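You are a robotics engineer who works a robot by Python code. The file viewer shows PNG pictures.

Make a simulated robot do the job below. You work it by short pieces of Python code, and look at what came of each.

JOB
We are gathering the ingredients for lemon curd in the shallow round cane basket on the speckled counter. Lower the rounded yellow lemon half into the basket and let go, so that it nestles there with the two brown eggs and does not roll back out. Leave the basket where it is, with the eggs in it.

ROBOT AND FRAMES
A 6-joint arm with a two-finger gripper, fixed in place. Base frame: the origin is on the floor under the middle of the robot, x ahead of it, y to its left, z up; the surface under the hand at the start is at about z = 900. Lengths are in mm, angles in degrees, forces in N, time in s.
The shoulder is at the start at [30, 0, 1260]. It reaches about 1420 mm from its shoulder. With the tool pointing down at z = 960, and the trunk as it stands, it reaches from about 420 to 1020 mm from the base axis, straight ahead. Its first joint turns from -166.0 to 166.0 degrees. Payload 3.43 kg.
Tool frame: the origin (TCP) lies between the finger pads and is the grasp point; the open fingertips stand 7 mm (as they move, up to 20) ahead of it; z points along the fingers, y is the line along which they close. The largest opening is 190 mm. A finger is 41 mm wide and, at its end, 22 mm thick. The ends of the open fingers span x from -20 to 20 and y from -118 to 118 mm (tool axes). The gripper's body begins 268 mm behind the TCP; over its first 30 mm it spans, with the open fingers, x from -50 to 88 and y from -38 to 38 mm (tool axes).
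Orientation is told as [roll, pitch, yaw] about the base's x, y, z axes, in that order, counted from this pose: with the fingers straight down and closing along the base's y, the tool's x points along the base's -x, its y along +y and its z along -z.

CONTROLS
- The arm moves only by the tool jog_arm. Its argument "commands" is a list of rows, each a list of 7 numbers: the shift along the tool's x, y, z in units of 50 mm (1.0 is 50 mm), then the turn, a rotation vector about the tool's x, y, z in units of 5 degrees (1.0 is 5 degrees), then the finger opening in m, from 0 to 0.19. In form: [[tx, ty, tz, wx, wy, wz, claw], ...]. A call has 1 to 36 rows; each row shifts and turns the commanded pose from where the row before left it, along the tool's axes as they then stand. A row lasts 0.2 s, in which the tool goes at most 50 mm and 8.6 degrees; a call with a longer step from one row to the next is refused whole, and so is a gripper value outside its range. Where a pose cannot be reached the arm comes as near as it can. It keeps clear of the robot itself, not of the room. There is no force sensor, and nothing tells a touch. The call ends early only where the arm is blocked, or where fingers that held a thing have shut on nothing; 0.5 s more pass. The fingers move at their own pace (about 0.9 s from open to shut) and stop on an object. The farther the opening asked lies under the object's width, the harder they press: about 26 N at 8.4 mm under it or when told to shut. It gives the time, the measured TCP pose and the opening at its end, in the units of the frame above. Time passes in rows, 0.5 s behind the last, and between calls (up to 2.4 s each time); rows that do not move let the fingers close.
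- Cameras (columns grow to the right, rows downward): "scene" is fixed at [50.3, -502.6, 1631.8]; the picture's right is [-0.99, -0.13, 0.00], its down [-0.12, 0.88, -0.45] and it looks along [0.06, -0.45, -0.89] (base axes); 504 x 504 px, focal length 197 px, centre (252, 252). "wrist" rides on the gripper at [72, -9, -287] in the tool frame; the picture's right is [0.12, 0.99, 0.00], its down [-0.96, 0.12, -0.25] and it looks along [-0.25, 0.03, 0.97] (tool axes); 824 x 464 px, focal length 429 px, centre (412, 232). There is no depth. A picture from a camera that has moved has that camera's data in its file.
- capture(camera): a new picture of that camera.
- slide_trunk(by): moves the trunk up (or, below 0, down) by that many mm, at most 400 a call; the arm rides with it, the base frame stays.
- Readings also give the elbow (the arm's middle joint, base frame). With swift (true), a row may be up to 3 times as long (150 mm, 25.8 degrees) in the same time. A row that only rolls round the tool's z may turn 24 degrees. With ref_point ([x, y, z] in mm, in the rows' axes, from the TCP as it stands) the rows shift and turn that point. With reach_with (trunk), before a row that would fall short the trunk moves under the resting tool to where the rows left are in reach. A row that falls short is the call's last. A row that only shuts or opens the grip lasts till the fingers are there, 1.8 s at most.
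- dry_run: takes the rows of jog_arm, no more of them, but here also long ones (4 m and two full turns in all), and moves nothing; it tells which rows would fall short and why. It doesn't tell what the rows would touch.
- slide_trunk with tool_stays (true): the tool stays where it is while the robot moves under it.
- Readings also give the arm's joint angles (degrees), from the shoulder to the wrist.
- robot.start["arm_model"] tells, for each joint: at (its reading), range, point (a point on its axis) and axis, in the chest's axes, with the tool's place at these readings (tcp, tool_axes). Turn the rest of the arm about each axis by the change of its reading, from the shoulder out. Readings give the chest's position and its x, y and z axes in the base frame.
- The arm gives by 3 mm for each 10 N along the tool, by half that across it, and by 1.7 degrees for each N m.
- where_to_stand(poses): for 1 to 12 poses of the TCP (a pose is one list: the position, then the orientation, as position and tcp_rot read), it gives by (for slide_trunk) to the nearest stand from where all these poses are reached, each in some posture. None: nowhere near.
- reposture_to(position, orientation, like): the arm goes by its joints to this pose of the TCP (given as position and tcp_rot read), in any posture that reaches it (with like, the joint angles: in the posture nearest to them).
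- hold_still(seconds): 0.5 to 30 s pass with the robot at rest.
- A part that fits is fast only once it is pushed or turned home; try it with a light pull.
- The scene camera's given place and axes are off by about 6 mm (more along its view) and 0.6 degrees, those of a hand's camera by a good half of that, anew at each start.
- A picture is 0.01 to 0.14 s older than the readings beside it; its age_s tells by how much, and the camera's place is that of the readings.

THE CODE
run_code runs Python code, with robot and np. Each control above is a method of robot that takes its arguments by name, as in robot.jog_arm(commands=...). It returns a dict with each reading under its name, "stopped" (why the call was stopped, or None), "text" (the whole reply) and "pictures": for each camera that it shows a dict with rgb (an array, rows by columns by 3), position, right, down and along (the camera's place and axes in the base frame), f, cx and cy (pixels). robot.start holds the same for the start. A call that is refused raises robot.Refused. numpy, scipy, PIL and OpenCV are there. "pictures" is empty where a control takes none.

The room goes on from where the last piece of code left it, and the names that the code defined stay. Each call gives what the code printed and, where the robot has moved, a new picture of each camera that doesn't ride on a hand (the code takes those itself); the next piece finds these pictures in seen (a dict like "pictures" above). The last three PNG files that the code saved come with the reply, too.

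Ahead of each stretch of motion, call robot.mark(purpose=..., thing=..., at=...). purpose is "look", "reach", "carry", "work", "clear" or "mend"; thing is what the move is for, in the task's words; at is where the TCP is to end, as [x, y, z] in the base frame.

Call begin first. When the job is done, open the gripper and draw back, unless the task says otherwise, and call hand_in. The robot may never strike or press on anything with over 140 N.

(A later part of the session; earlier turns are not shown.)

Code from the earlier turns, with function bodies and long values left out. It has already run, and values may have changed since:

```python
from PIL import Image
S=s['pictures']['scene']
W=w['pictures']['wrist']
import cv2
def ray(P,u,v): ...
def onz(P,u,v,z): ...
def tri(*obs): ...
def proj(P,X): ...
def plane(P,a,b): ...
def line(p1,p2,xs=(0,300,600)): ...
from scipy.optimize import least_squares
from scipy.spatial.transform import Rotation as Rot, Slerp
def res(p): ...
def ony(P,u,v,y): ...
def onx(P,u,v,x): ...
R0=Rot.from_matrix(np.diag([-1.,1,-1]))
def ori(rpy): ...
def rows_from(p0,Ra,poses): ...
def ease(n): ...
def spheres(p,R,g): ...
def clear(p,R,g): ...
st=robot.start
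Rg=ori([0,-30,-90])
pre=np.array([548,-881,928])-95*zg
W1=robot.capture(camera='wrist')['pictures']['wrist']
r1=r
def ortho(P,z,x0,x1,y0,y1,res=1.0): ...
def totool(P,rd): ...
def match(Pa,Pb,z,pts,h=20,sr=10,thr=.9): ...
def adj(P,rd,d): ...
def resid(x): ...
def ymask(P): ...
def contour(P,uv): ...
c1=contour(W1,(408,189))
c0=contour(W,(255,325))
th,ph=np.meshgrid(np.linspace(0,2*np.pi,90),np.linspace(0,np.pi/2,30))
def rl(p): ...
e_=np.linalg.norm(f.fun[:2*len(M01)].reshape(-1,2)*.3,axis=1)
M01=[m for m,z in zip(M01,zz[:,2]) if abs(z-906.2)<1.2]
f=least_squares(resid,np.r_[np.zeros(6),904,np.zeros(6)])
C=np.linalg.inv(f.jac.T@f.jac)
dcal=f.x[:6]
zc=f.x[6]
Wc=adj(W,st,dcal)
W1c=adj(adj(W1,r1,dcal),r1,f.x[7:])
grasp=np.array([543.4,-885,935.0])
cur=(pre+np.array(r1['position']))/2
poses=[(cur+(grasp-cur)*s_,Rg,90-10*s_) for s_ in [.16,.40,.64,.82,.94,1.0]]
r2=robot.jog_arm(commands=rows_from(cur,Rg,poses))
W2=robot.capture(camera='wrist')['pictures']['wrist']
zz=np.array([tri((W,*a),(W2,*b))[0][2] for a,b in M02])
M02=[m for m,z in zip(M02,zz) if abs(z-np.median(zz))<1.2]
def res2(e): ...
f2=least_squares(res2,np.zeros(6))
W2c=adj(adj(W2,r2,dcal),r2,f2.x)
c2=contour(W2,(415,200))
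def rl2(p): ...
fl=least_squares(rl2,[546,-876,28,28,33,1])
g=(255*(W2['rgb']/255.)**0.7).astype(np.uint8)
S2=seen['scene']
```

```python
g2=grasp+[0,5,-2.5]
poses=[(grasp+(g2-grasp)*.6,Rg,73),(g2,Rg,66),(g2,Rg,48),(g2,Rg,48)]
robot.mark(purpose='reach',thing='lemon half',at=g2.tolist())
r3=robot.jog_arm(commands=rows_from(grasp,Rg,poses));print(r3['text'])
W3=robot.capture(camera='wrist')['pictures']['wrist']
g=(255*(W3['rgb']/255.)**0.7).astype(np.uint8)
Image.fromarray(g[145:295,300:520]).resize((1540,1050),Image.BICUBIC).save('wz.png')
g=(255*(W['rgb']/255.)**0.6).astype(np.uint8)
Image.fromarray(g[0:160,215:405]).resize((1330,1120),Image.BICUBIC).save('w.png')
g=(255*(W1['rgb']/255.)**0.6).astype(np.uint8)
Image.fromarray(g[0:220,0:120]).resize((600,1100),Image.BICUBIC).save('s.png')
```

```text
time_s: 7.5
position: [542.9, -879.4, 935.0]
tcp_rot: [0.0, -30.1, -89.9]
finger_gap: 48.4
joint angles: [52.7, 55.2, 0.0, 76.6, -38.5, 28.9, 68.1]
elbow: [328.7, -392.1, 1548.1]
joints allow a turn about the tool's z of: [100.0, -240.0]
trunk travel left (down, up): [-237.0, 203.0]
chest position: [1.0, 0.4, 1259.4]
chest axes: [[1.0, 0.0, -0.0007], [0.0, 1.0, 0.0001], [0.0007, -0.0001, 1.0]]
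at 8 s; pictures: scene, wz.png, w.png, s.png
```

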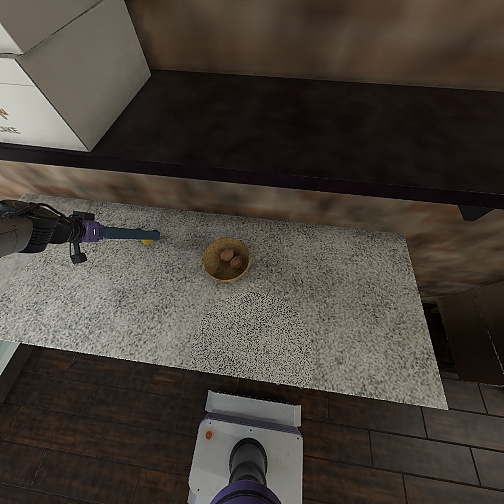

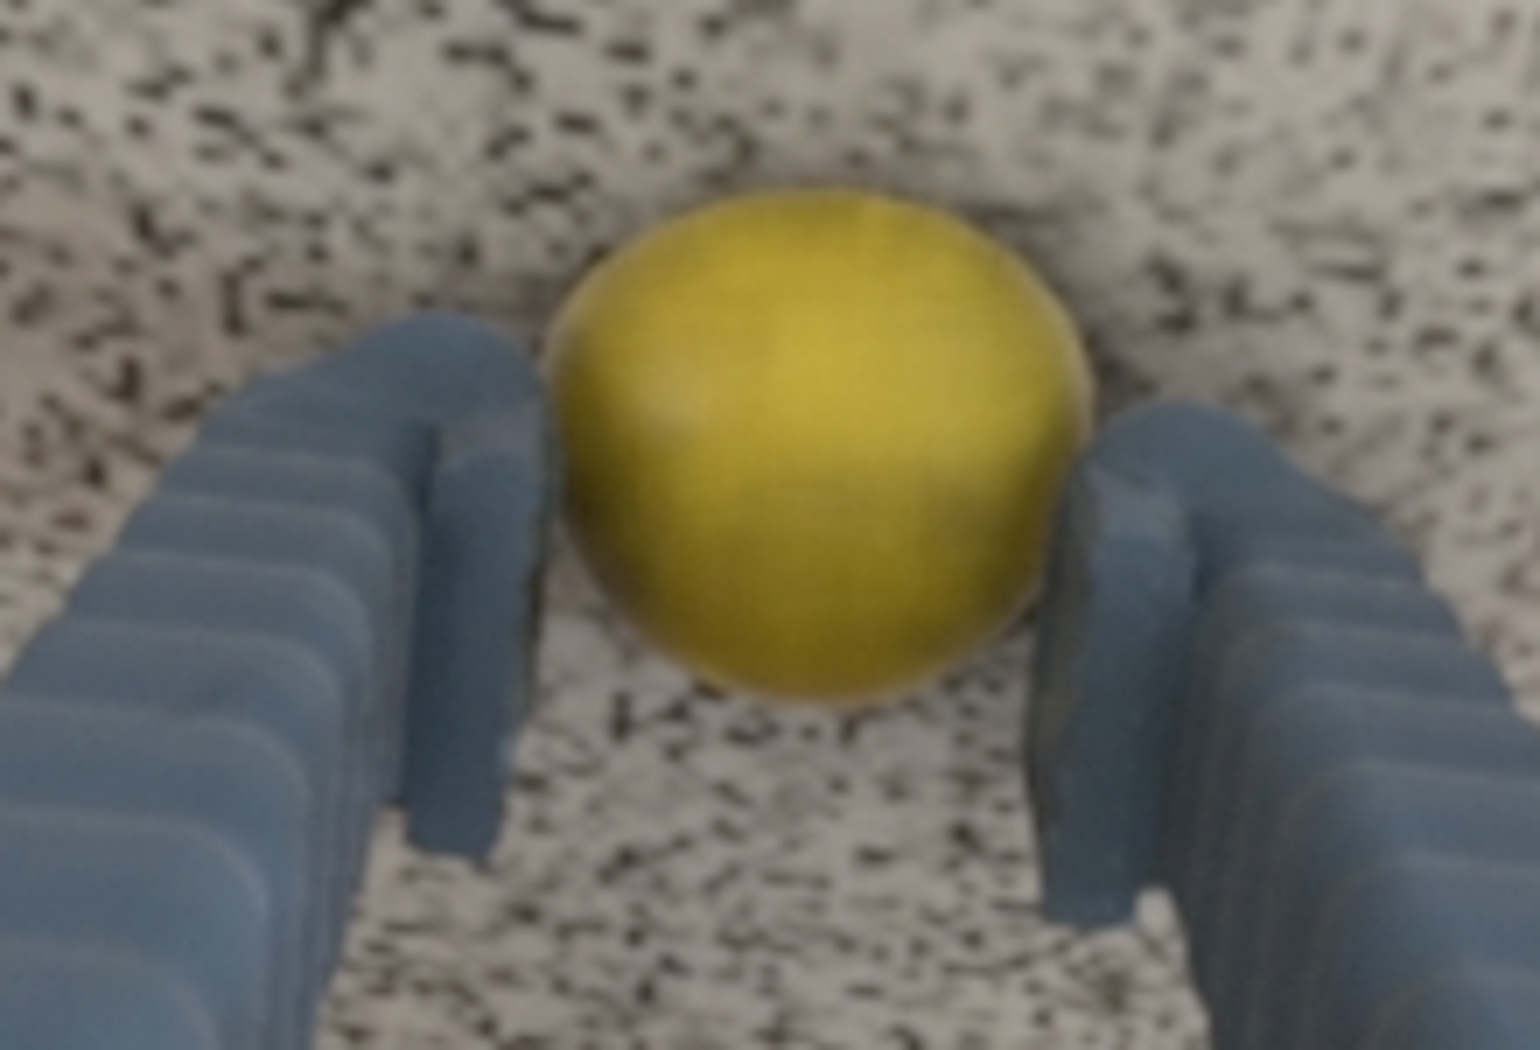

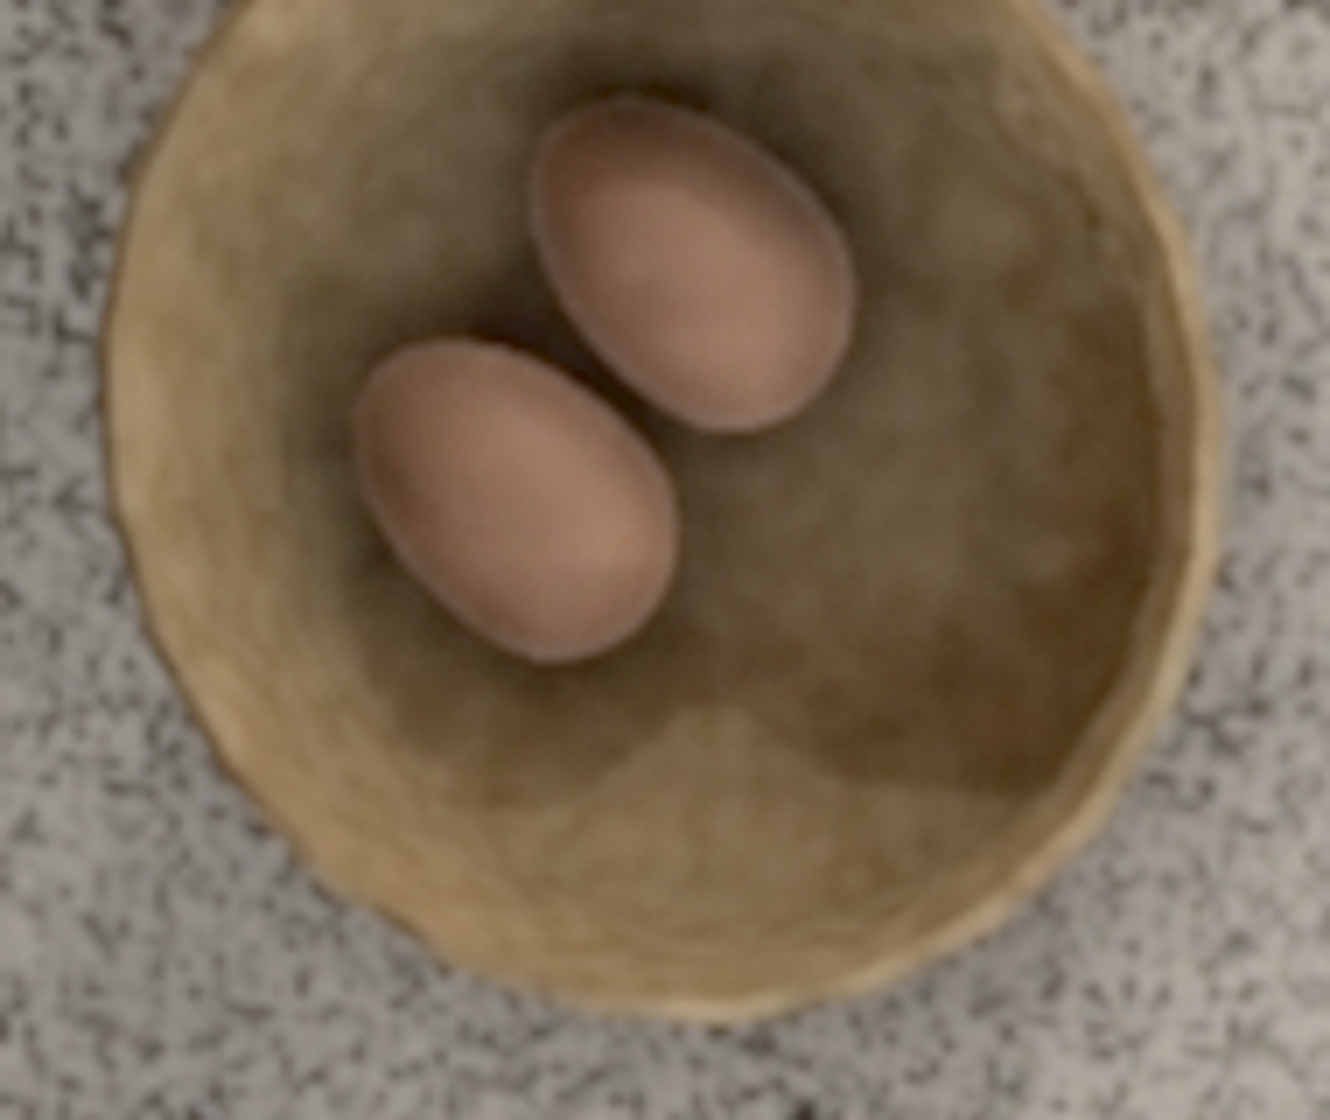

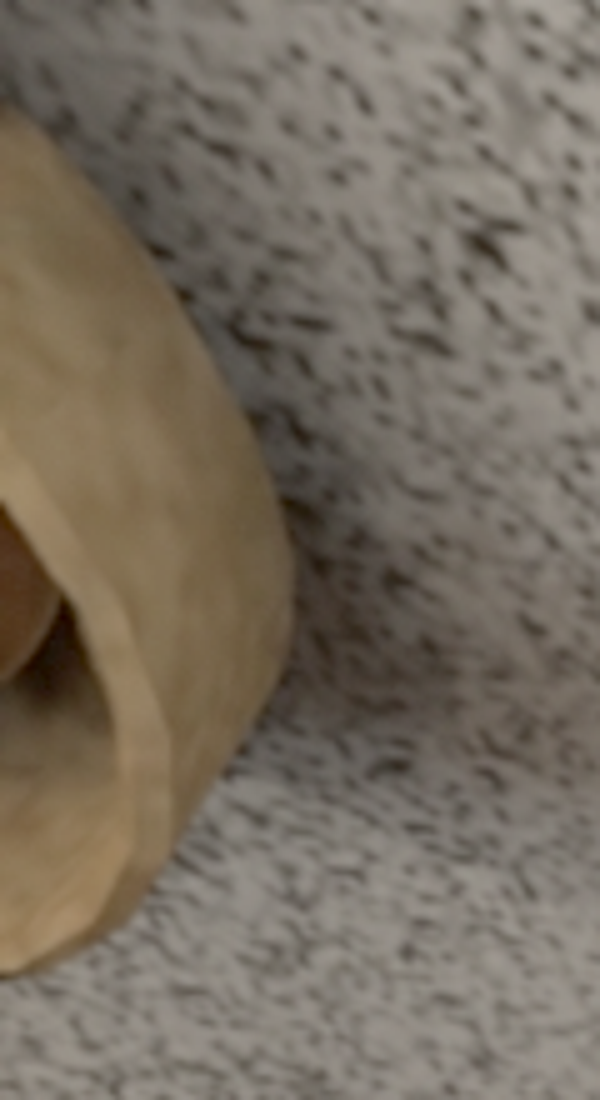

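```python
def locate(P,rd,ref=None,pts=None):
    M=match(Wc,P,zc,pts or [(x,y) for x in range(330,760,35) for y in range(-1020,-740,30)])
    def rs(e):
        B=adj(adj(P,rd,dcal),rd,e);rr=[]
        for ua,ub in M: rr+=list((onz(Wc,*ua,zc)-onz(B,*ub,zc))[:2]/0.2)
        return rr+list(e[:3]/1.5)+list(e[3:]/.2)
    ff=least_squares(rs,np.zeros(6),loss='cauchy');print(len(M),ff.x)
    return adj(adj(P,rd,dcal),rd,ff.x)
W3c=locate(W3,r3);W2c=locate(W2,r2)
Tc=totool(Wc,st)
def tcp_of(P):
    A=np.stack([P['right'],P['down'],P['along']],1);B=np.stack([Tc['right'],Tc['down'],Tc['along']],1)
    R=Rot.from_matrix(A@B.T);return P['position']-R.apply(Tc['position']),(R*R0.inv()).as_euler('xyz',degrees=True)
for P,Pn,rd in((Wc,W,st),(W1c,W1,r1),(W2c,W2,r2),(W3c,W3,r3)): print(tcp_of(P),rd['position'],totool(Pn,rd)['position'])
print(Tc['position'])
# lemon outline on the counter plane
for P,c in((W2c,c2),(W3c,contour(W3,(415,205)))):
    X=np.array([onz(P,*q,zc+2) for q in c]);print(X.min(0),X.max(0))
am=st['arm_model']
def fk(rd):
    q=rd['joint angles'];R=Rot.identity();t=np.zeros(3)
    for i in range(7):
        ax=np.array(am['axis'][i])
        if not ax.any(): continue
        Q=Rot.from_rotvec(ax*np.radians(q[i]-am['at'][i]));pt=np.array(am['point'][i])
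        t=t+R.apply(pt-Q.apply(pt));R=R*Q
    return np.array(rd['chest position'])+np.array(rd['chest axes']).T@(R.apply(am['tcp'])+t)
for rd in(st,r1,r2,r3): print(fk(rd))
```

```text
44 [-0.136 -0.47  -0.582 -0.047  0.211  0.019]
43 [-1.842 -0.583 -0.536  0.051  0.055 -0.022]
(array([ 305.2, -670.1, 1196.3]), array([-0. ,  0.1,  0. ])) [305.2, -670.1, 1196.3] [  72.001  -10.1   -287.075]
(array([ 550.125, -833.539, 1012.878]), array([ -0.012, -30.102, -90.113])) [549.4, -833.6, 1012.1] [  71.029   -8.457 -288.267]
(array([ 544.686, -884.919,  935.937]), array([  0.079, -29.875, -89.842])) [544.8, -884.5, 934.9] [  72.342   -9.378 -287.388]
(array([ 544.541, -879.884,  935.073]), array([  0.021, -29.975, -89.804])) [542.9, -879.4, 935.0] [  71.035   -8.442 -286.453]
[  70.631  -10.468 -287.893]
[ 514.718 -920.42   909.787] [ 572.462 -849.249  909.787]
[ 517.012 -921.233  909.787] [ 571.639 -849.467  909.787]
[ 305.524 -670.446 1197.958]
[ 547.725 -833.456 1013.521]
[ 543.709 -883.765  937.472]
[ 543.438 -878.952  936.856]
at 8 s; pictures: none, as the robot has not moved
```

```python
r4=robot.jog_arm(commands=[[0,0,0,0,0,0,.040]]);print(r4['text'])
W4=robot.capture(camera='wrist')['pictures']['wrist']
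g=(255*(W4['rgb']/255.)**0.7).astype(np.uint8)
Image.fromarray(g[145:295,300:520]).resize((1540,1050),Image.BICUBIC).save('wz.png')
W4c=locate(W4,r4);print(tcp_of(W4c))
X=np.array([onz(W4c,*q,zc+2) for q in contour(W4,(415,205))]);print(X.min(0),X.max(0))
```

```text
time_s: 8.1
position: [543.4, -880.2, 935.0]
tcp_rot: [0.0, -30.1, -89.8]
finger_gap: 43.2
joint angles: [52.7, 55.2, 0.0, 76.5, -38.5, 29.1, 67.9]
elbow: [326.8, -392.8, 1547.3]
joints allow a turn about the tool's z of: [100.0, -240.0]
trunk travel left (down, up): [-237.0, 203.0]
chest position: [0.9, 0.5, 1259.4]
chest axes: [[1.0, 0.0, -0.0006], [0.0, 1.0, -0.0001], [0.0006, 0.0001, 1.0]]
45 [-0.24  -0.079 -0.772 -0.015  0.142 -0.043]
(array([ 544.399, -879.858,  936.657]), array([ -0.08 , -29.97 , -89.726]))
[ 517.959 -922.701  909.787] [ 569.99  -850.701  909.787]
at 8 s; pictures: scene, wz.png
```

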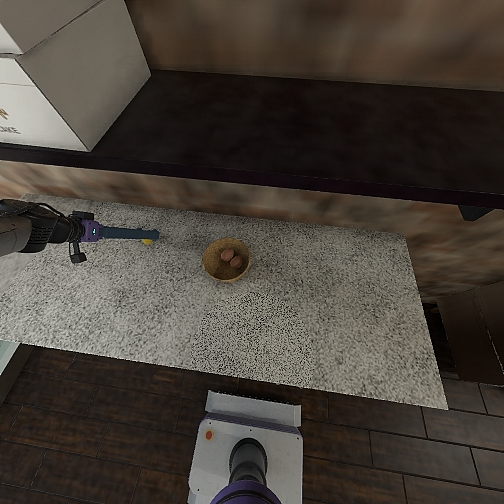

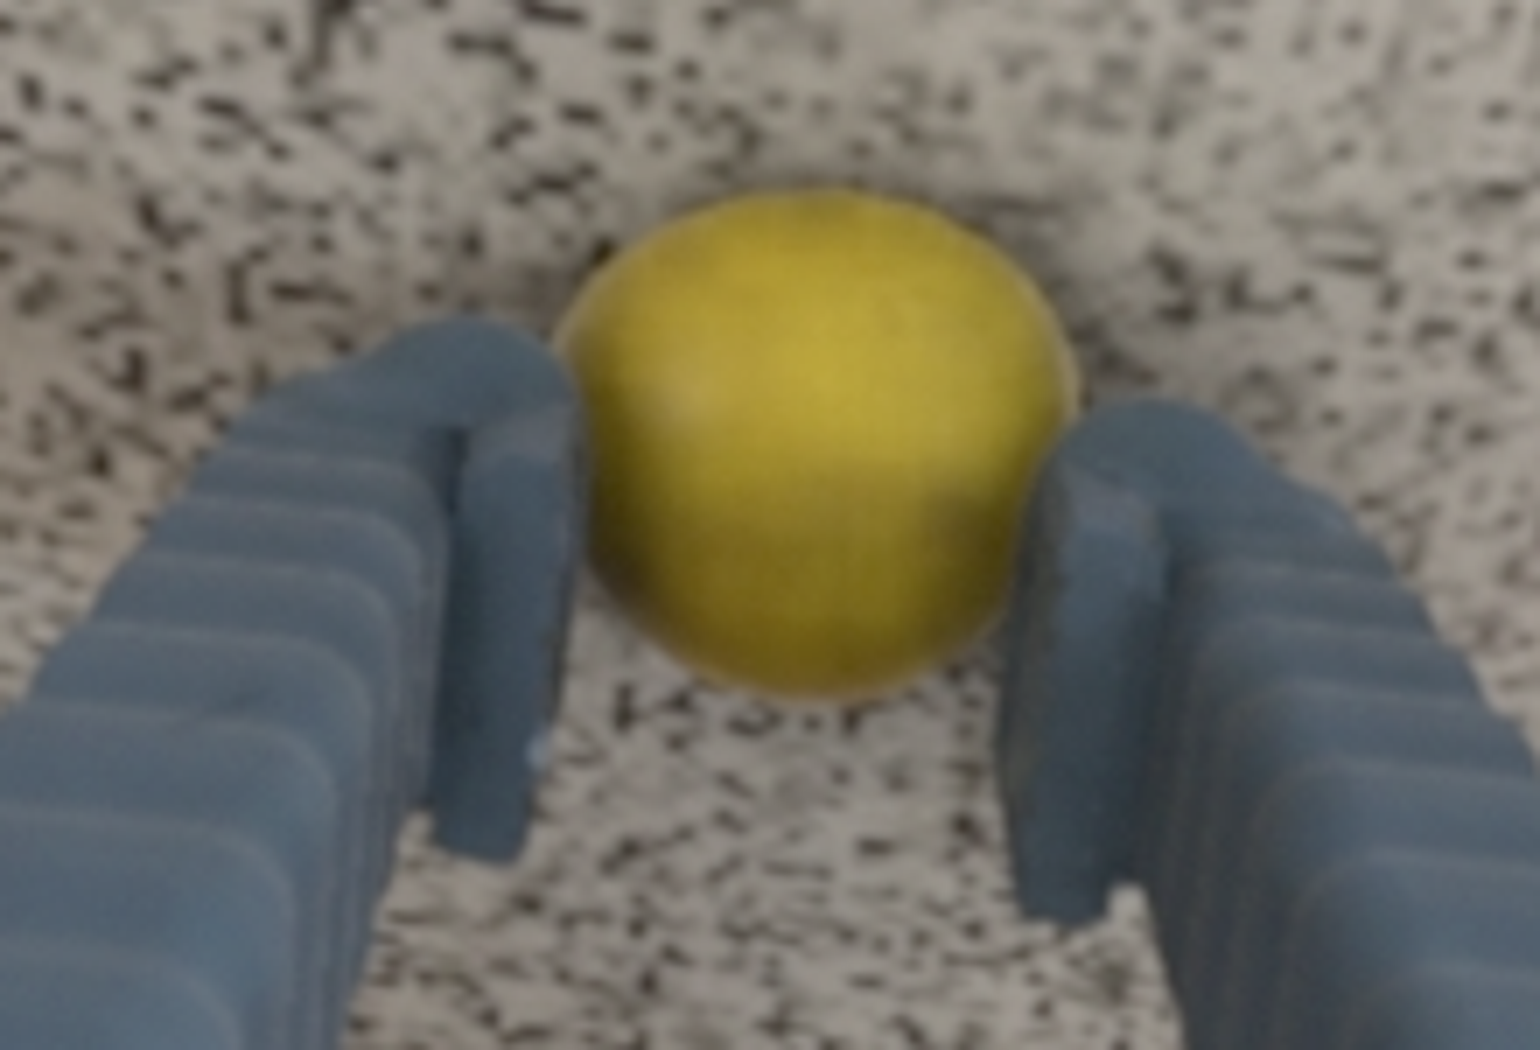

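```python
# calibrate scene camera on the counter speckle
MS=[]
for cx in range(120,700,50):
    for cy in range(-1000,-450,50):
        h=40;sr=16
        a=cv2.GaussianBlur(ortho(Wc,zc,cx-h,cx+h,cy-h,cy+h,1),(0,0),2.2);b=cv2.GaussianBlur(ortho(S,zc,cx-h-sr,cx+h+sr,cy-h-sr,cy+h+sr,1),(0,0),1.5)
        a=a-cv2.GaussianBlur(a,(0,0),8);b=b-cv2.GaussianBlur(b,(0,0),8)
        if a.std()<1: continue
        m=cv2.matchTemplate(b,a,cv2.TM_CCOEFF_NORMED);_,mx,_,(i,j)=cv2.minMaxLoc(m)
        if mx>.6: MS.append(([cx,cy,zc],proj(S,[cx+i-sr,cy+j-sr,zc])))
print(len(MS))
fs=least_squares(lambda e:np.r_[np.concatenate([(proj(adj(S,None,e),X)-uv)/.2 for X,uv in MS]),e[:3]/6,e[3:]/.6],np.zeros(6),loss='cauchy')
print(fs.x,np.median(abs(fs.fun))*.2);es=fs.x;Sc=adj(S,None,es)
TS=totool(Sc,st)
def side(TS,img,x,y0,y1,z0,z1,k=10):
    Y,Z=np.meshgrid(np.arange(y0,y1,1/k),np.arange(z0,z1,1/k))
    uv=proj(TS,np.stack([np.full_like(Y,x),Y,Z],-1)).astype(np.float32)-.5
    o=cv2.remap((255*(img/255.)**.55).astype(np.uint8),uv[...,0],uv[...,1],cv2.INTER_CUBIC).copy()
    for y in range(y0,y1,10):
        for z in range(z0,z1,10):
            cv2.circle(o,((y-y0)*k,(z-z0)*k),2,(255,0,0),-1)
        cv2.putText(o,str(y),((y-y0)*k,14),0,.5,(255,255,0),1)
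    for z in range(z0,z1,10): cv2.putText(o,str(z),(0,(z-z0)*k),0,.5,(255,255,0),1)
    return o
Image.fromarray(np.hstack([side(TS,S['rgb'],18,-140,-60,-70,30),side(TS,S['rgb'],18,60,140,-70,30)])).save('s.png')
def enh(a,lo,hi): return np.clip((a.astype(float)-lo)/(hi-lo)*255,0,255).astype(np.uint8)
acc=np.mean([robot.capture(camera='wrist')['pictures']['wrist']['rgb'] for _ in range(6)],0)
Image.fromarray(enh(acc,10,120)[175:290,335:495]).resize((1600,1150),Image.BICUBIC).save('wz.png')
Image.fromarray(np.hstack([enh(W['rgb'],10,110)[170:270,205:285],enh(W['rgb'],10,110)[205:305,540:620]])).resize((1600,1000),Image.BICUBIC).save('w.png')
```

```text
73
[ 0.005 -4.095  2.906  0.039 -0.042 -0.016] 0.0659938937862421
at 8 s; pictures: s.png, wz.png, w.png
```

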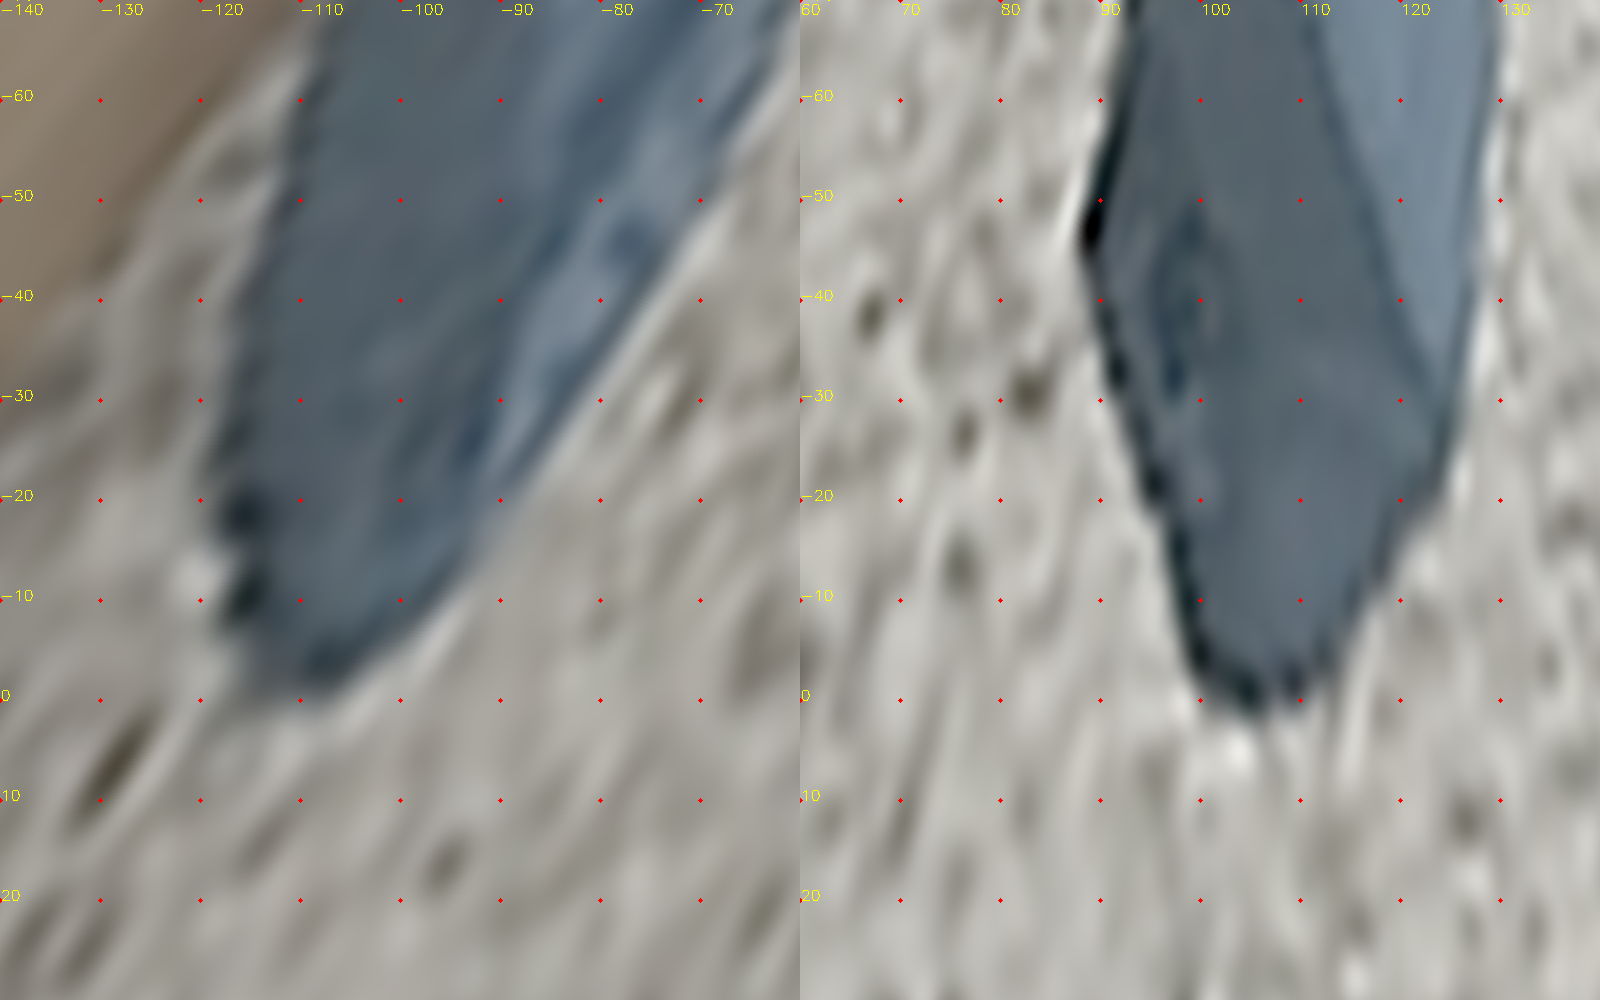

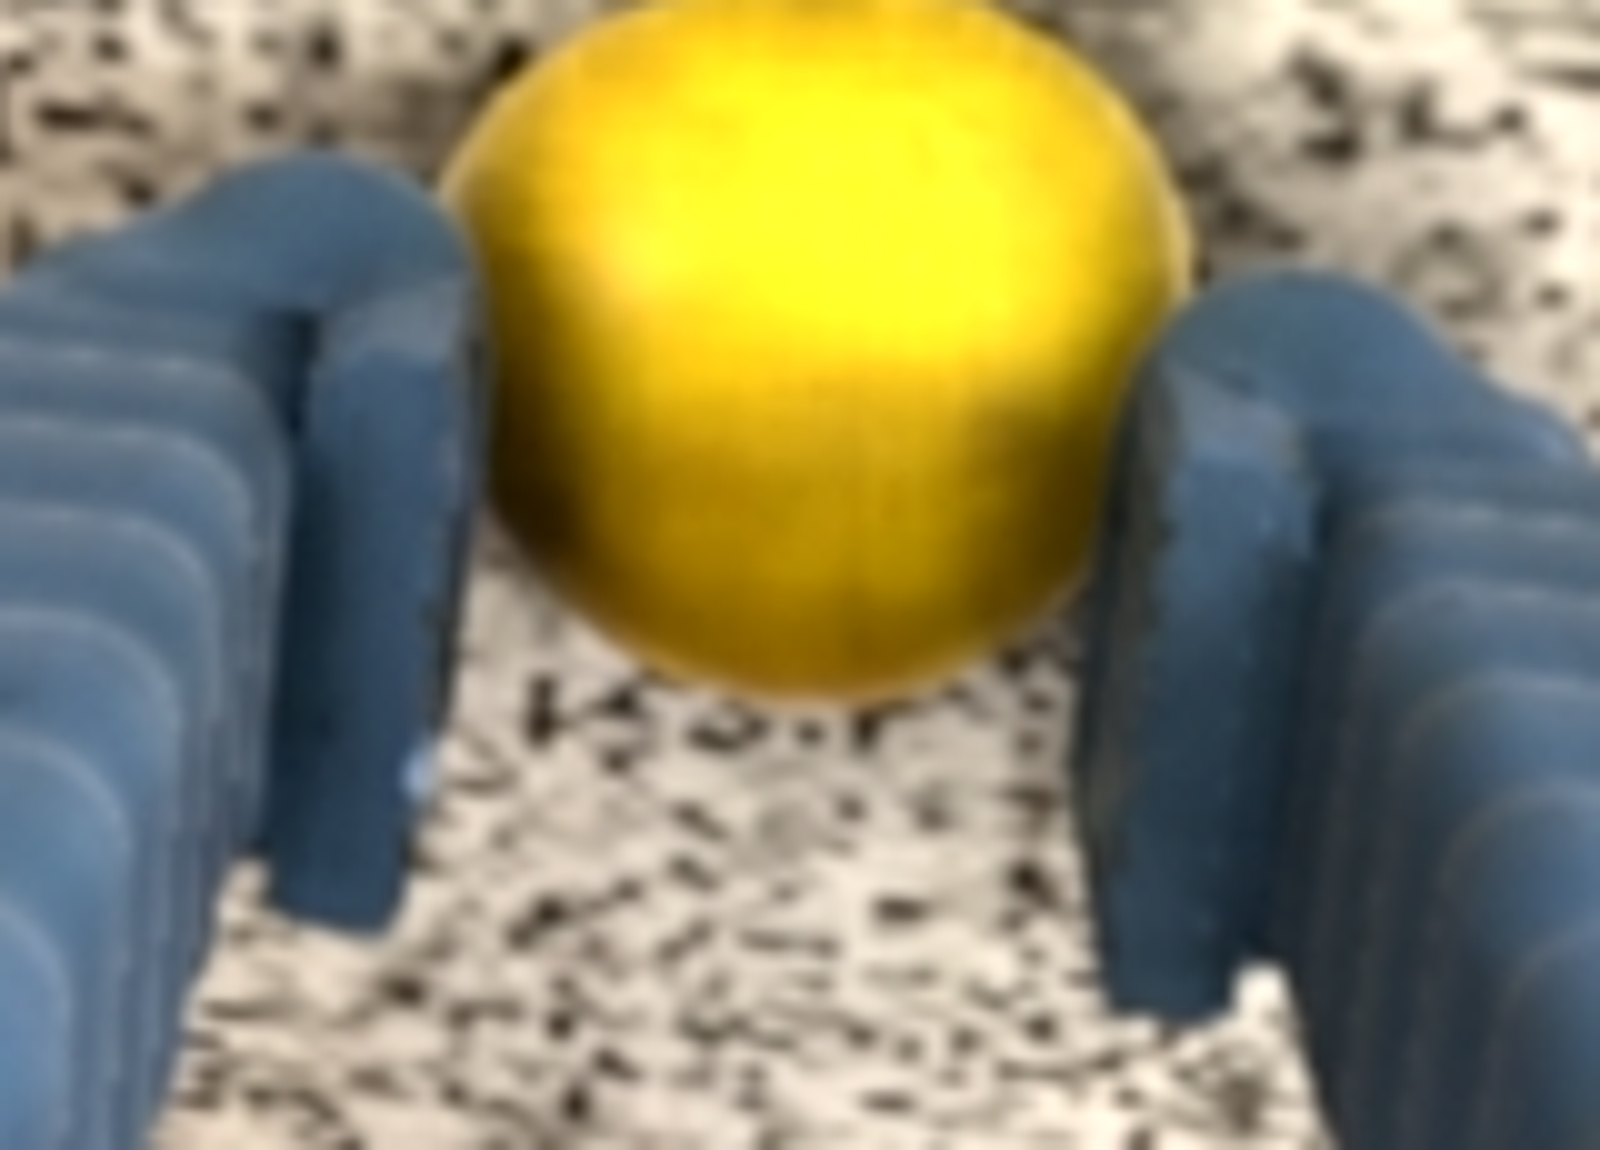

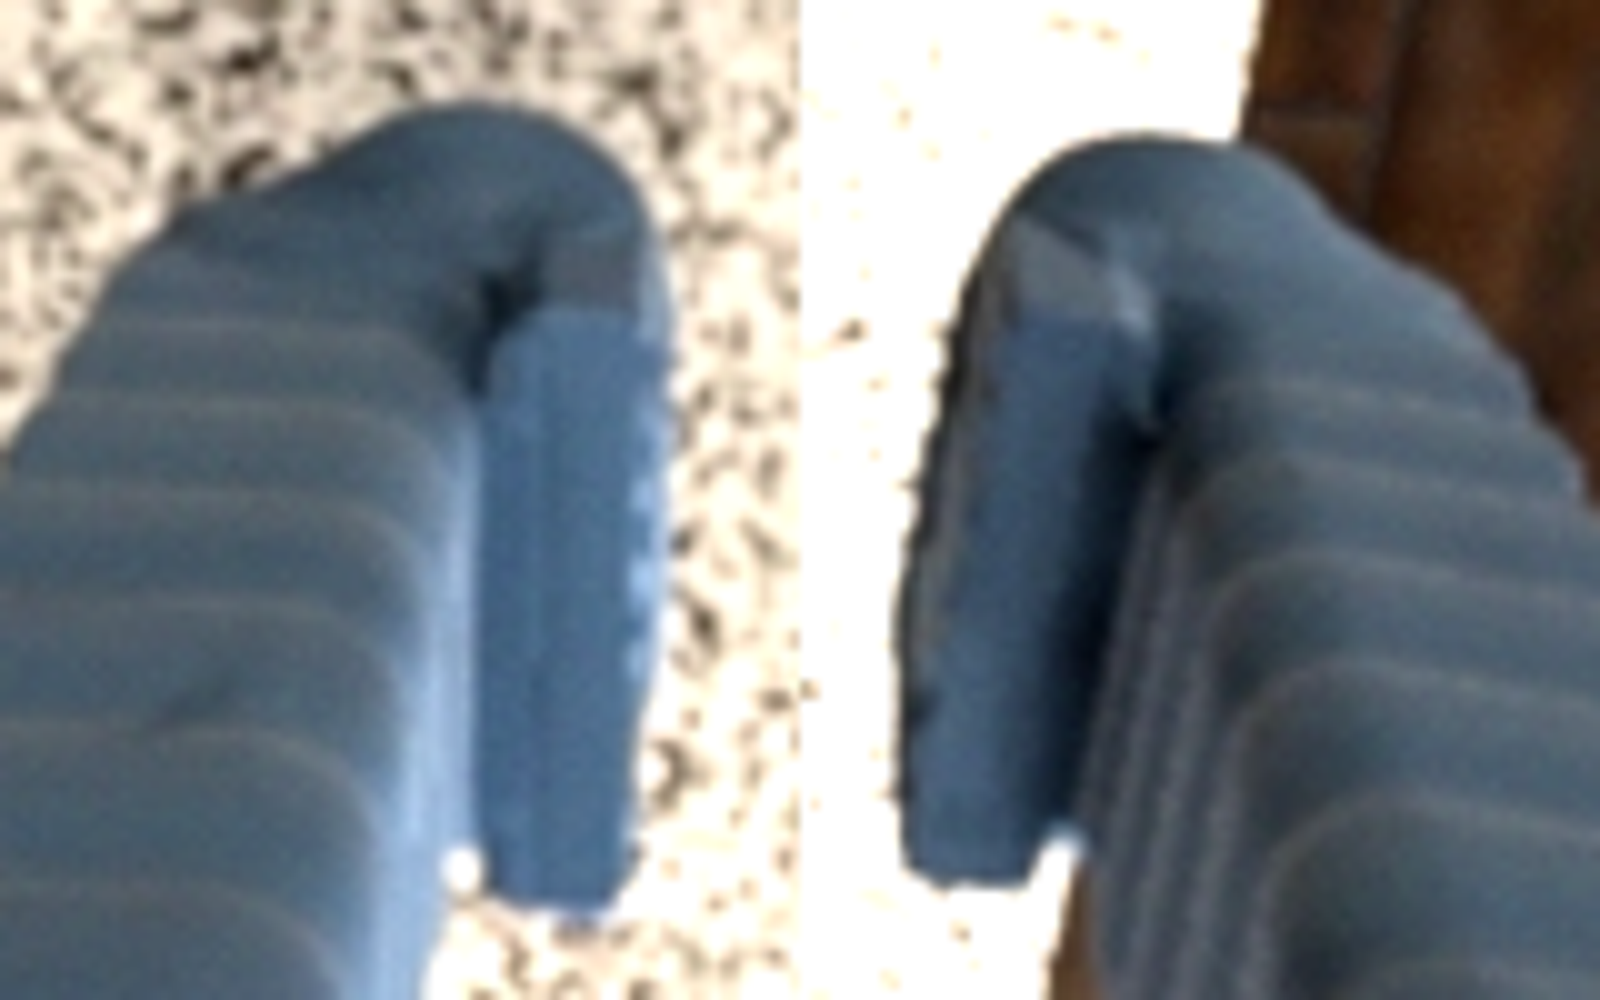

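```python
def subcontour(P,uv,k=4):
    im=cv2.resize(P['rgb'].astype(np.float32),None,fx=k,fy=k,interpolation=cv2.INTER_CUBIC)
    sat=((im[...,0]+im[...,1])/2-im[...,2])/(im[...,0]+1)
    cs,_=cv2.findContours((sat>.38).astype(np.uint8),cv2.RETR_EXTERNAL,cv2.CHAIN_APPROX_NONE)
    return ([c for c in cs if cv2.pointPolygonTest(c,(uv[0]*k,uv[1]*k),False)>0][0][:,0]+.5)/k
def supp(P,c,C0):
    out=[]
    for a in np.arange(0,360,12):
        D=np.array([np.cos(np.radians(a)),np.sin(np.radians(a))]);q=c[np.argmax(c@D)];t=np.array([-D[1],D[0]])
        n_,d_=plane(P,q-10*t,q+10*t);h=d_-n_@C0
        if h<0:n_,h=-n_,-h
        out.append((a,np.degrees(np.arctan2(n_[1],n_[0])),np.degrees(np.arcsin(n_[2])),h))
    return np.array(out)
C0=np.array([543.5,-878.7,zc])
s2=supp(W2c,subcontour(W2,(415,200)),C0);s1=supp(W1c,subcontour(W1,(408,189)),C0)
s3=supp(W3c,subcontour(W3,(415,205)),C0);s4=supp(W4c,subcontour(W4,(415,205)),C0)
print(np.c_[s2,s1[:,2:],s3[:,3],s4[:,3]].round(1))
print('shelf low edge');line(plane(Sc,(300/2.5,430/2.5),(1260/2.5,522/2.5)),plane(Wc,(91/2,0),(160/2,840/2)))
wy=onz(Wc,136.5,320,zc)[1];c=ony(Sc,379/2.5,176/2.5,wy);print(wy,c,onz(Sc,300/2.5,398/2.5,c[2]))
q=robot.capture(camera='wrist');print(q['text'])
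print(tcp_of(locate(dict(W4,rgb=acc.astype(np.uint8)),r4)))
S4=robot.capture(camera='scene')['pictures']['scene']
g=(255*(S4['rgb']/255.)**0.5).astype(np.uint8)
Image.fromarray(g[130:290,0:200]).resize((1400,1120),Image.BICUBIC).save('sz.png')
```

```text
[[   0.    10.2    1.    29.2   -0.7   28.9   28.4   27.2]
 [  12.     1.1    8.7   30.3    6.8   30.1   28.5   26.8]
 [  24.    -8.4   16.4   30.7   14.2   30.1   29.3   27.6]
 [  36.   -18.3   23.9   32.4   21.5   30.7   30.4   29.5]
 [  48.   -29.5   30.8   32.7   28.1   30.7   31.1   30.7]
 [  60.   -42.1   36.6   31.7   34.    31.7   31.6   31.7]
 [  72.   -56.4   41.3   31.5   38.6   31.3   31.8   32.3]
 [  84.   -72.3   44.1   31.1   41.5   31.1   31.8   32.5]
 [  96.   -89.1   45.1   31.8   42.7   32.1   31.4   32.2]
 [ 108.  -105.9   43.9   32.7   41.7   32.2   32.3   32.3]
 [ 120.  -121.4   40.4   32.2   38.5   31.1   31.7   31.8]
 [ 132.  -135.1   35.2   31.1   33.9   31.3   29.8   30.3]
 [ 144.  -147.1   28.9   30.5   28.1   31.    28.6   29. ]
 [ 156.  -157.9   21.9   30.    21.5   31.5   27.9   28.1]
 [ 168.  -167.8   14.4   29.6   14.3   31.3   27.    26. ]
 [ 180.  -177.3    6.7   29.2    6.9   31.    26.5   25.4]
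 [ 192.   173.5   -0.9   28.9   -0.5   31.4   26.9   26. ]
 [ 204.   164.1   -8.3   28.5   -7.9   30.4   27.6   26.5]
 [ 216.   154.2  -15.3   28.   -15.    28.2   27.1   26.8]
 [ 228.   143.6  -21.7   27.2  -21.4   26.8   26.3   26. ]
 [ 240.   132.1  -27.4   25.4  -26.9   25.1   24.5   24.2]
 [ 252.   119.3  -31.6   24.7  -31.1   24.5   23.2   22.3]
 [ 264.   105.6  -34.2   23.8  -33.9   23.6   22.4   21.6]
 [ 276.    91.2  -35.    23.3  -34.9   23.3   22.7   21.9]
 [ 288.    76.9  -33.8   23.9  -33.9   24.1   23.5   22.7]
 [ 300.    63.4  -30.6   24.9  -31.2   24.8   24.8   23.8]
 [ 312.    50.9  -26.1   25.7  -26.9   25.7   26.2   24.7]
 [ 324.    39.5  -20.4   26.3  -21.4   26.5   27.1   26. ]
 [ 336.    29.1  -13.9   26.7  -15.    28.1   28.    26.7]
 [ 348.    19.3   -6.8   27.1   -8.    28.7   28.4   26.6]]
shelf low edge
   [   0.    -753.707 1392.82 ]
   [ 300.    -756.058 1389.701]
   [ 600.    -758.408 1386.583]
-1046.7914323492107 [  354.911 -1046.791  1421.114] [ 296.442 -751.601 1421.114]
taken
45 [-0.24  -0.087 -0.77  -0.017  0.142 -0.043]
(array([ 544.397, -879.859,  936.656]), array([ -0.079, -29.97 , -89.726]))
at 8 s; pictures: sz.png
```

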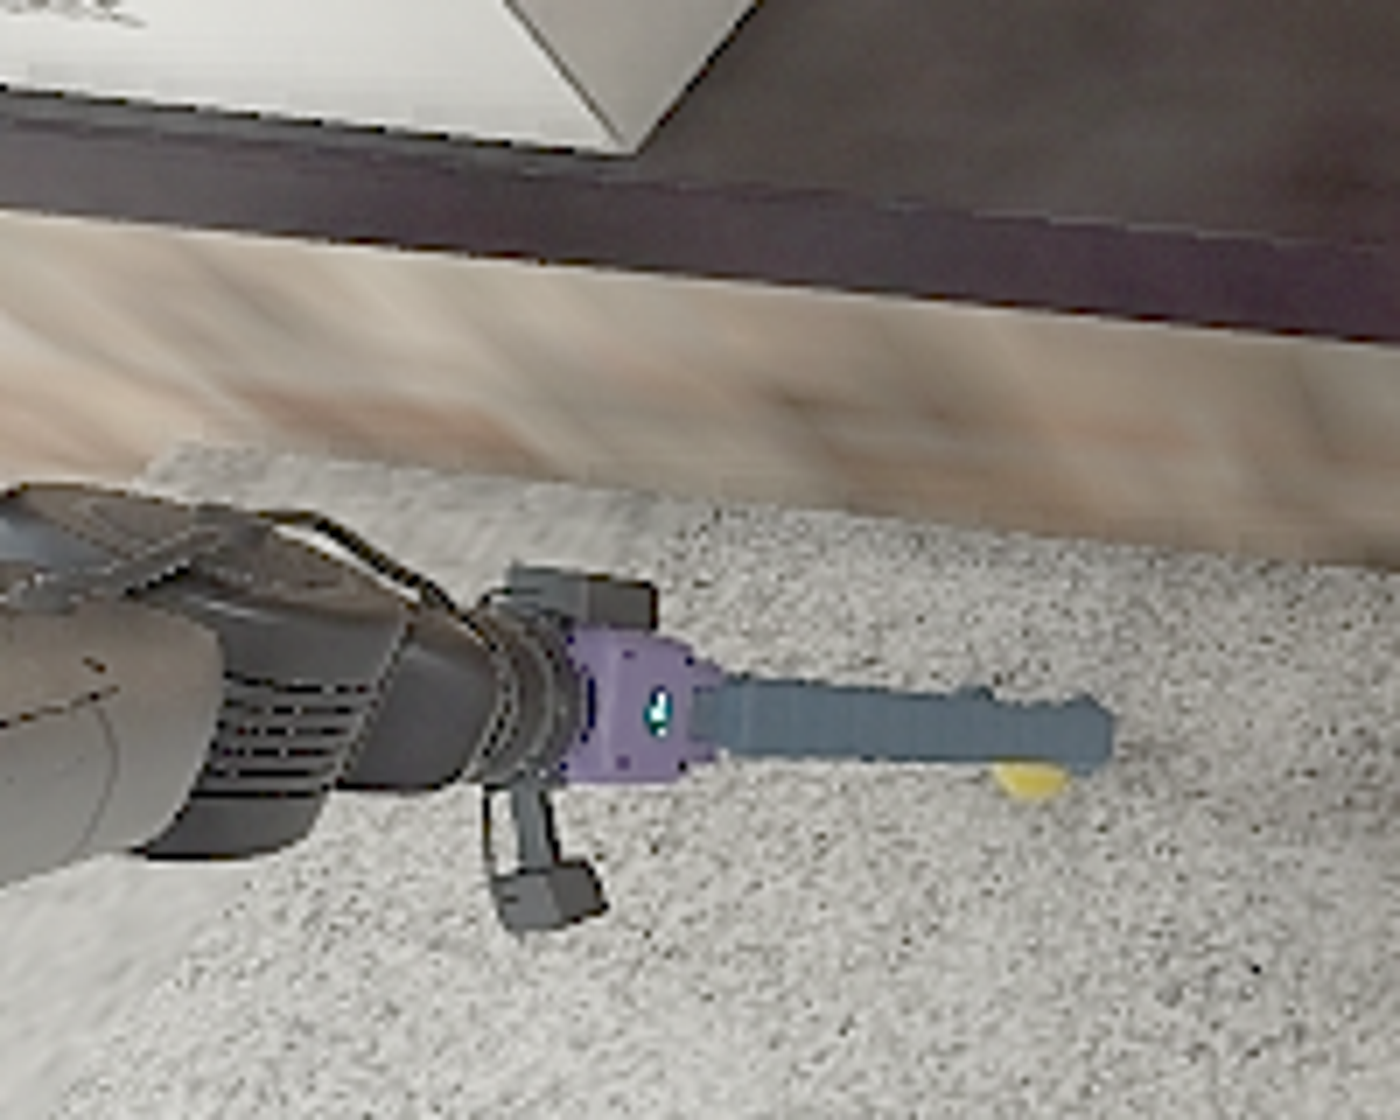

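```python
g3=g2+[0,-5,-5]
poses=[(g2,Rg,62),(g2+[0,-2,-2],Rg,64),(g3,Rg,64)]
robot.mark(purpose='mend',thing='lemon half',at=g3.tolist())
r5=robot.jog_arm(commands=rows_from(g2,Rg,poses));print(r5['text'])
W5=robot.capture(camera='wrist')['pictures']['wrist']
g=(255*(W5['rgb']/255.)**0.7).astype(np.uint8)
Image.fromarray(g[145:295,300:520]).resize((1540,1050),Image.BICUBIC).save('wz.png')
W5c=locate(W5,r5);print(tcp_of(W5c),fk(r4),fk(r5))
s5=supp(W5c,subcontour(W5,(415,200)),C0);print(np.c_[s5,s2[:,3]].round(1)[::2])
```

```text
time_s: 9.5
position: [542.7, -884.3, 929.7]
tcp_rot: [-0.1, -30.1, -89.8]
finger_gap: 64.6
joint angles: [52.9, 55.9, 0.0, 75.7, -38.3, 29.1, 67.5]
elbow: [330.5, -398.9, 1541.7]
joints allow a turn about the tool's z of: [100.0, -240.0]
trunk travel left (down, up): [-237.0, 203.0]
chest position: [1.0, 0.3, 1259.4]
chest axes: [[1.0, 0.0, -0.0007], [0.0, 1.0, 0.0001], [0.0007, -0.0001, 1.0]]
45 [-1.488 -0.905 -0.479  0.002  0.156 -0.001]
(array([ 543.772, -885.12 ,  930.158]), array([ -0.15 , -29.952, -89.686])) [ 542.673 -879.302  937.716] [ 542.676 -884.287  932.007]
[[   0.    10.4    0.9   29.1   29.2]
 [  24.    -7.9   16.7   31.9   30.7]
 [  48.   -28.9   31.1   32.3   32.7]
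 [  72.   -55.6   42.2   33.2   31.5]
 [  96.   -88.9   46.    32.3   31.8]
 [ 120.  -121.5   41.    31.8   32.2]
 [ 144.  -147.3   29.3   30.3   30.5]
 [ 168.  -167.8   14.6   29.2   29.6]
 [ 192.   173.9   -1.1   27.4   28.9]
 [ 216.   154.7  -15.7   27.    28. ]
 [ 240.   132.6  -28.    24.4   25.4]
 [ 264.   105.9  -35.3   21.7   23.8]
 [ 288.    76.9  -34.6   22.6   23.9]
 [ 312.    50.7  -26.7   24.8   25.7]
 [ 336.    29.1  -14.1   27.1   26.7]]
at 10 s; pictures: scene, wz.png
```

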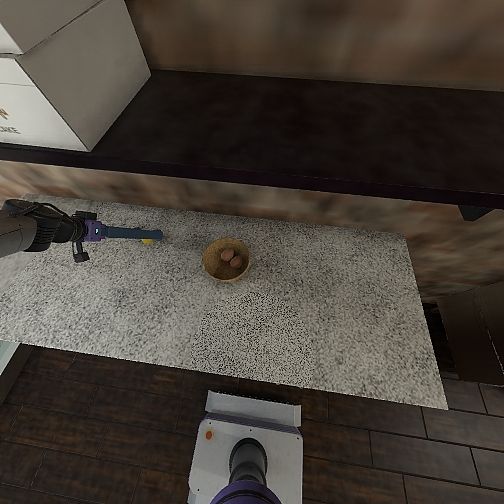

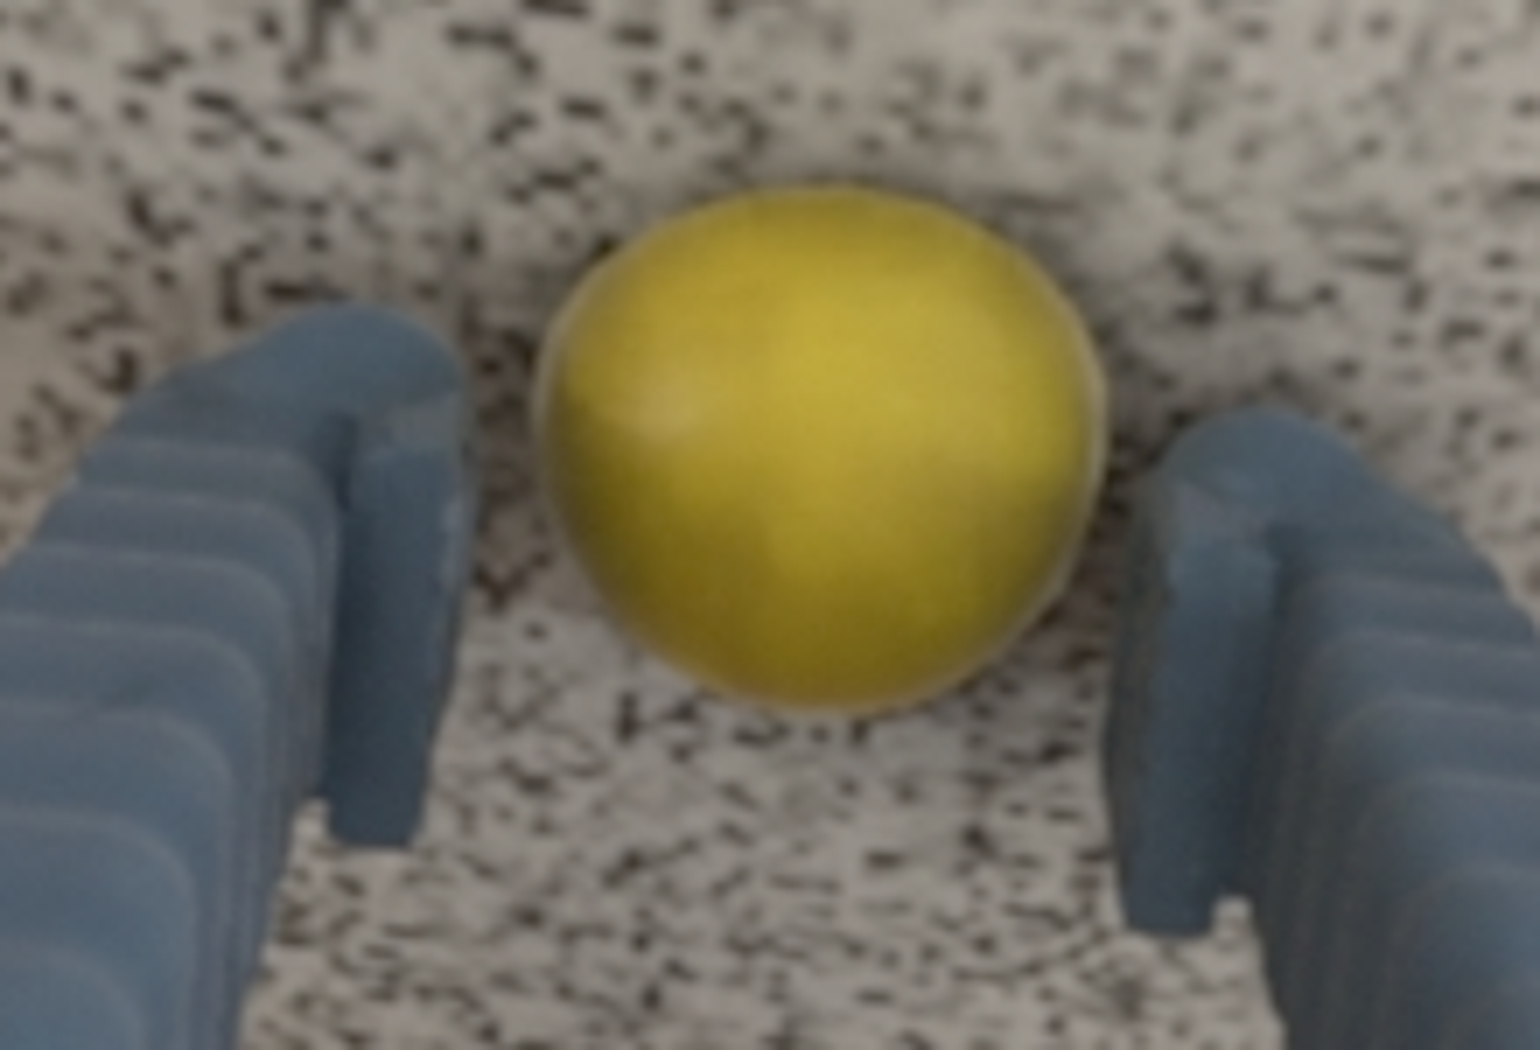

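```python
g4=g3+[0,1,-3.5]
poses=[(g4,Rg,64),(g4,Rg,60),(g4,Rg,44)]
robot.mark(purpose='reach',thing='lemon half',at=g4.tolist())
r6=robot.jog_arm(commands=rows_from(g3,Rg,poses));print(r6['text'])
W6=robot.capture(camera='wrist')['pictures']['wrist']
g=(255*(W6['rgb']/255.)**0.7).astype(np.uint8)
Image.fromarray(g[145:295,300:520]).resize((1540,1050),Image.BICUBIC).save('wz.png')
W6c=locate(W6,r6);print(tcp_of(W6c),fk(r6))
s6=supp(W6c,subcontour(W6,(415,205)),C0);print(np.c_[s6,s5[:,3]].round(1)[::2])
```

```text
time_s: 10.8
position: [544.0, -883.4, 927.2]
tcp_rot: [0.0, -30.3, -90.1]
finger_gap: 55.1
joint angles: [52.7, 56.0, 0.0, 75.9, -39.1, 29.0, 68.9]
elbow: [329.8, -398.3, 1541.6]
joints allow a turn about the tool's z of: [100.0, -240.0]
trunk travel left (down, up): [-237.0, 203.0]
chest position: [0.8, 0.5, 1259.4]
chest axes: [[1.0, 0.0, -0.0005], [0.0, 1.0, -0.0001], [0.0005, 0.0001, 1.0]]
44 [-0.317 -0.303 -0.661 -0.05   0.123  0.089]
(array([ 544.443, -883.667,  928.315]), array([ -0.084, -30.114, -90.065])) [ 543.62  -882.696  930.166]
[[   0.     9.7    0.6   27.6   29.1]
 [  24.    -8.3   16.6   30.5   31.9]
 [  48.   -29.1   31.4   32.    32.3]
 [  72.   -55.8   42.7   33.2   33.2]
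 [  96.   -89.3   46.8   33.3   32.3]
 [ 120.  -122.2   41.6   31.8   31.8]
 [ 144.  -148.    29.6   29.8   30.3]
 [ 168.  -168.2   14.6   28.    29.2]
 [ 192.   173.7   -1.3   25.6   27.4]
 [ 216.   154.8  -16.3   24.3   27. ]
 [ 240.   132.6  -28.7   22.3   24.4]
 [ 264.   105.7  -36.    20.3   21.7]
 [ 288.    76.3  -35.3   22.1   22.6]
 [ 312.    50.   -27.3   24.    24.8]
 [ 336.    28.4  -14.6   25.7   27.1]]
at 11 s; pictures: scene, wz.png
```

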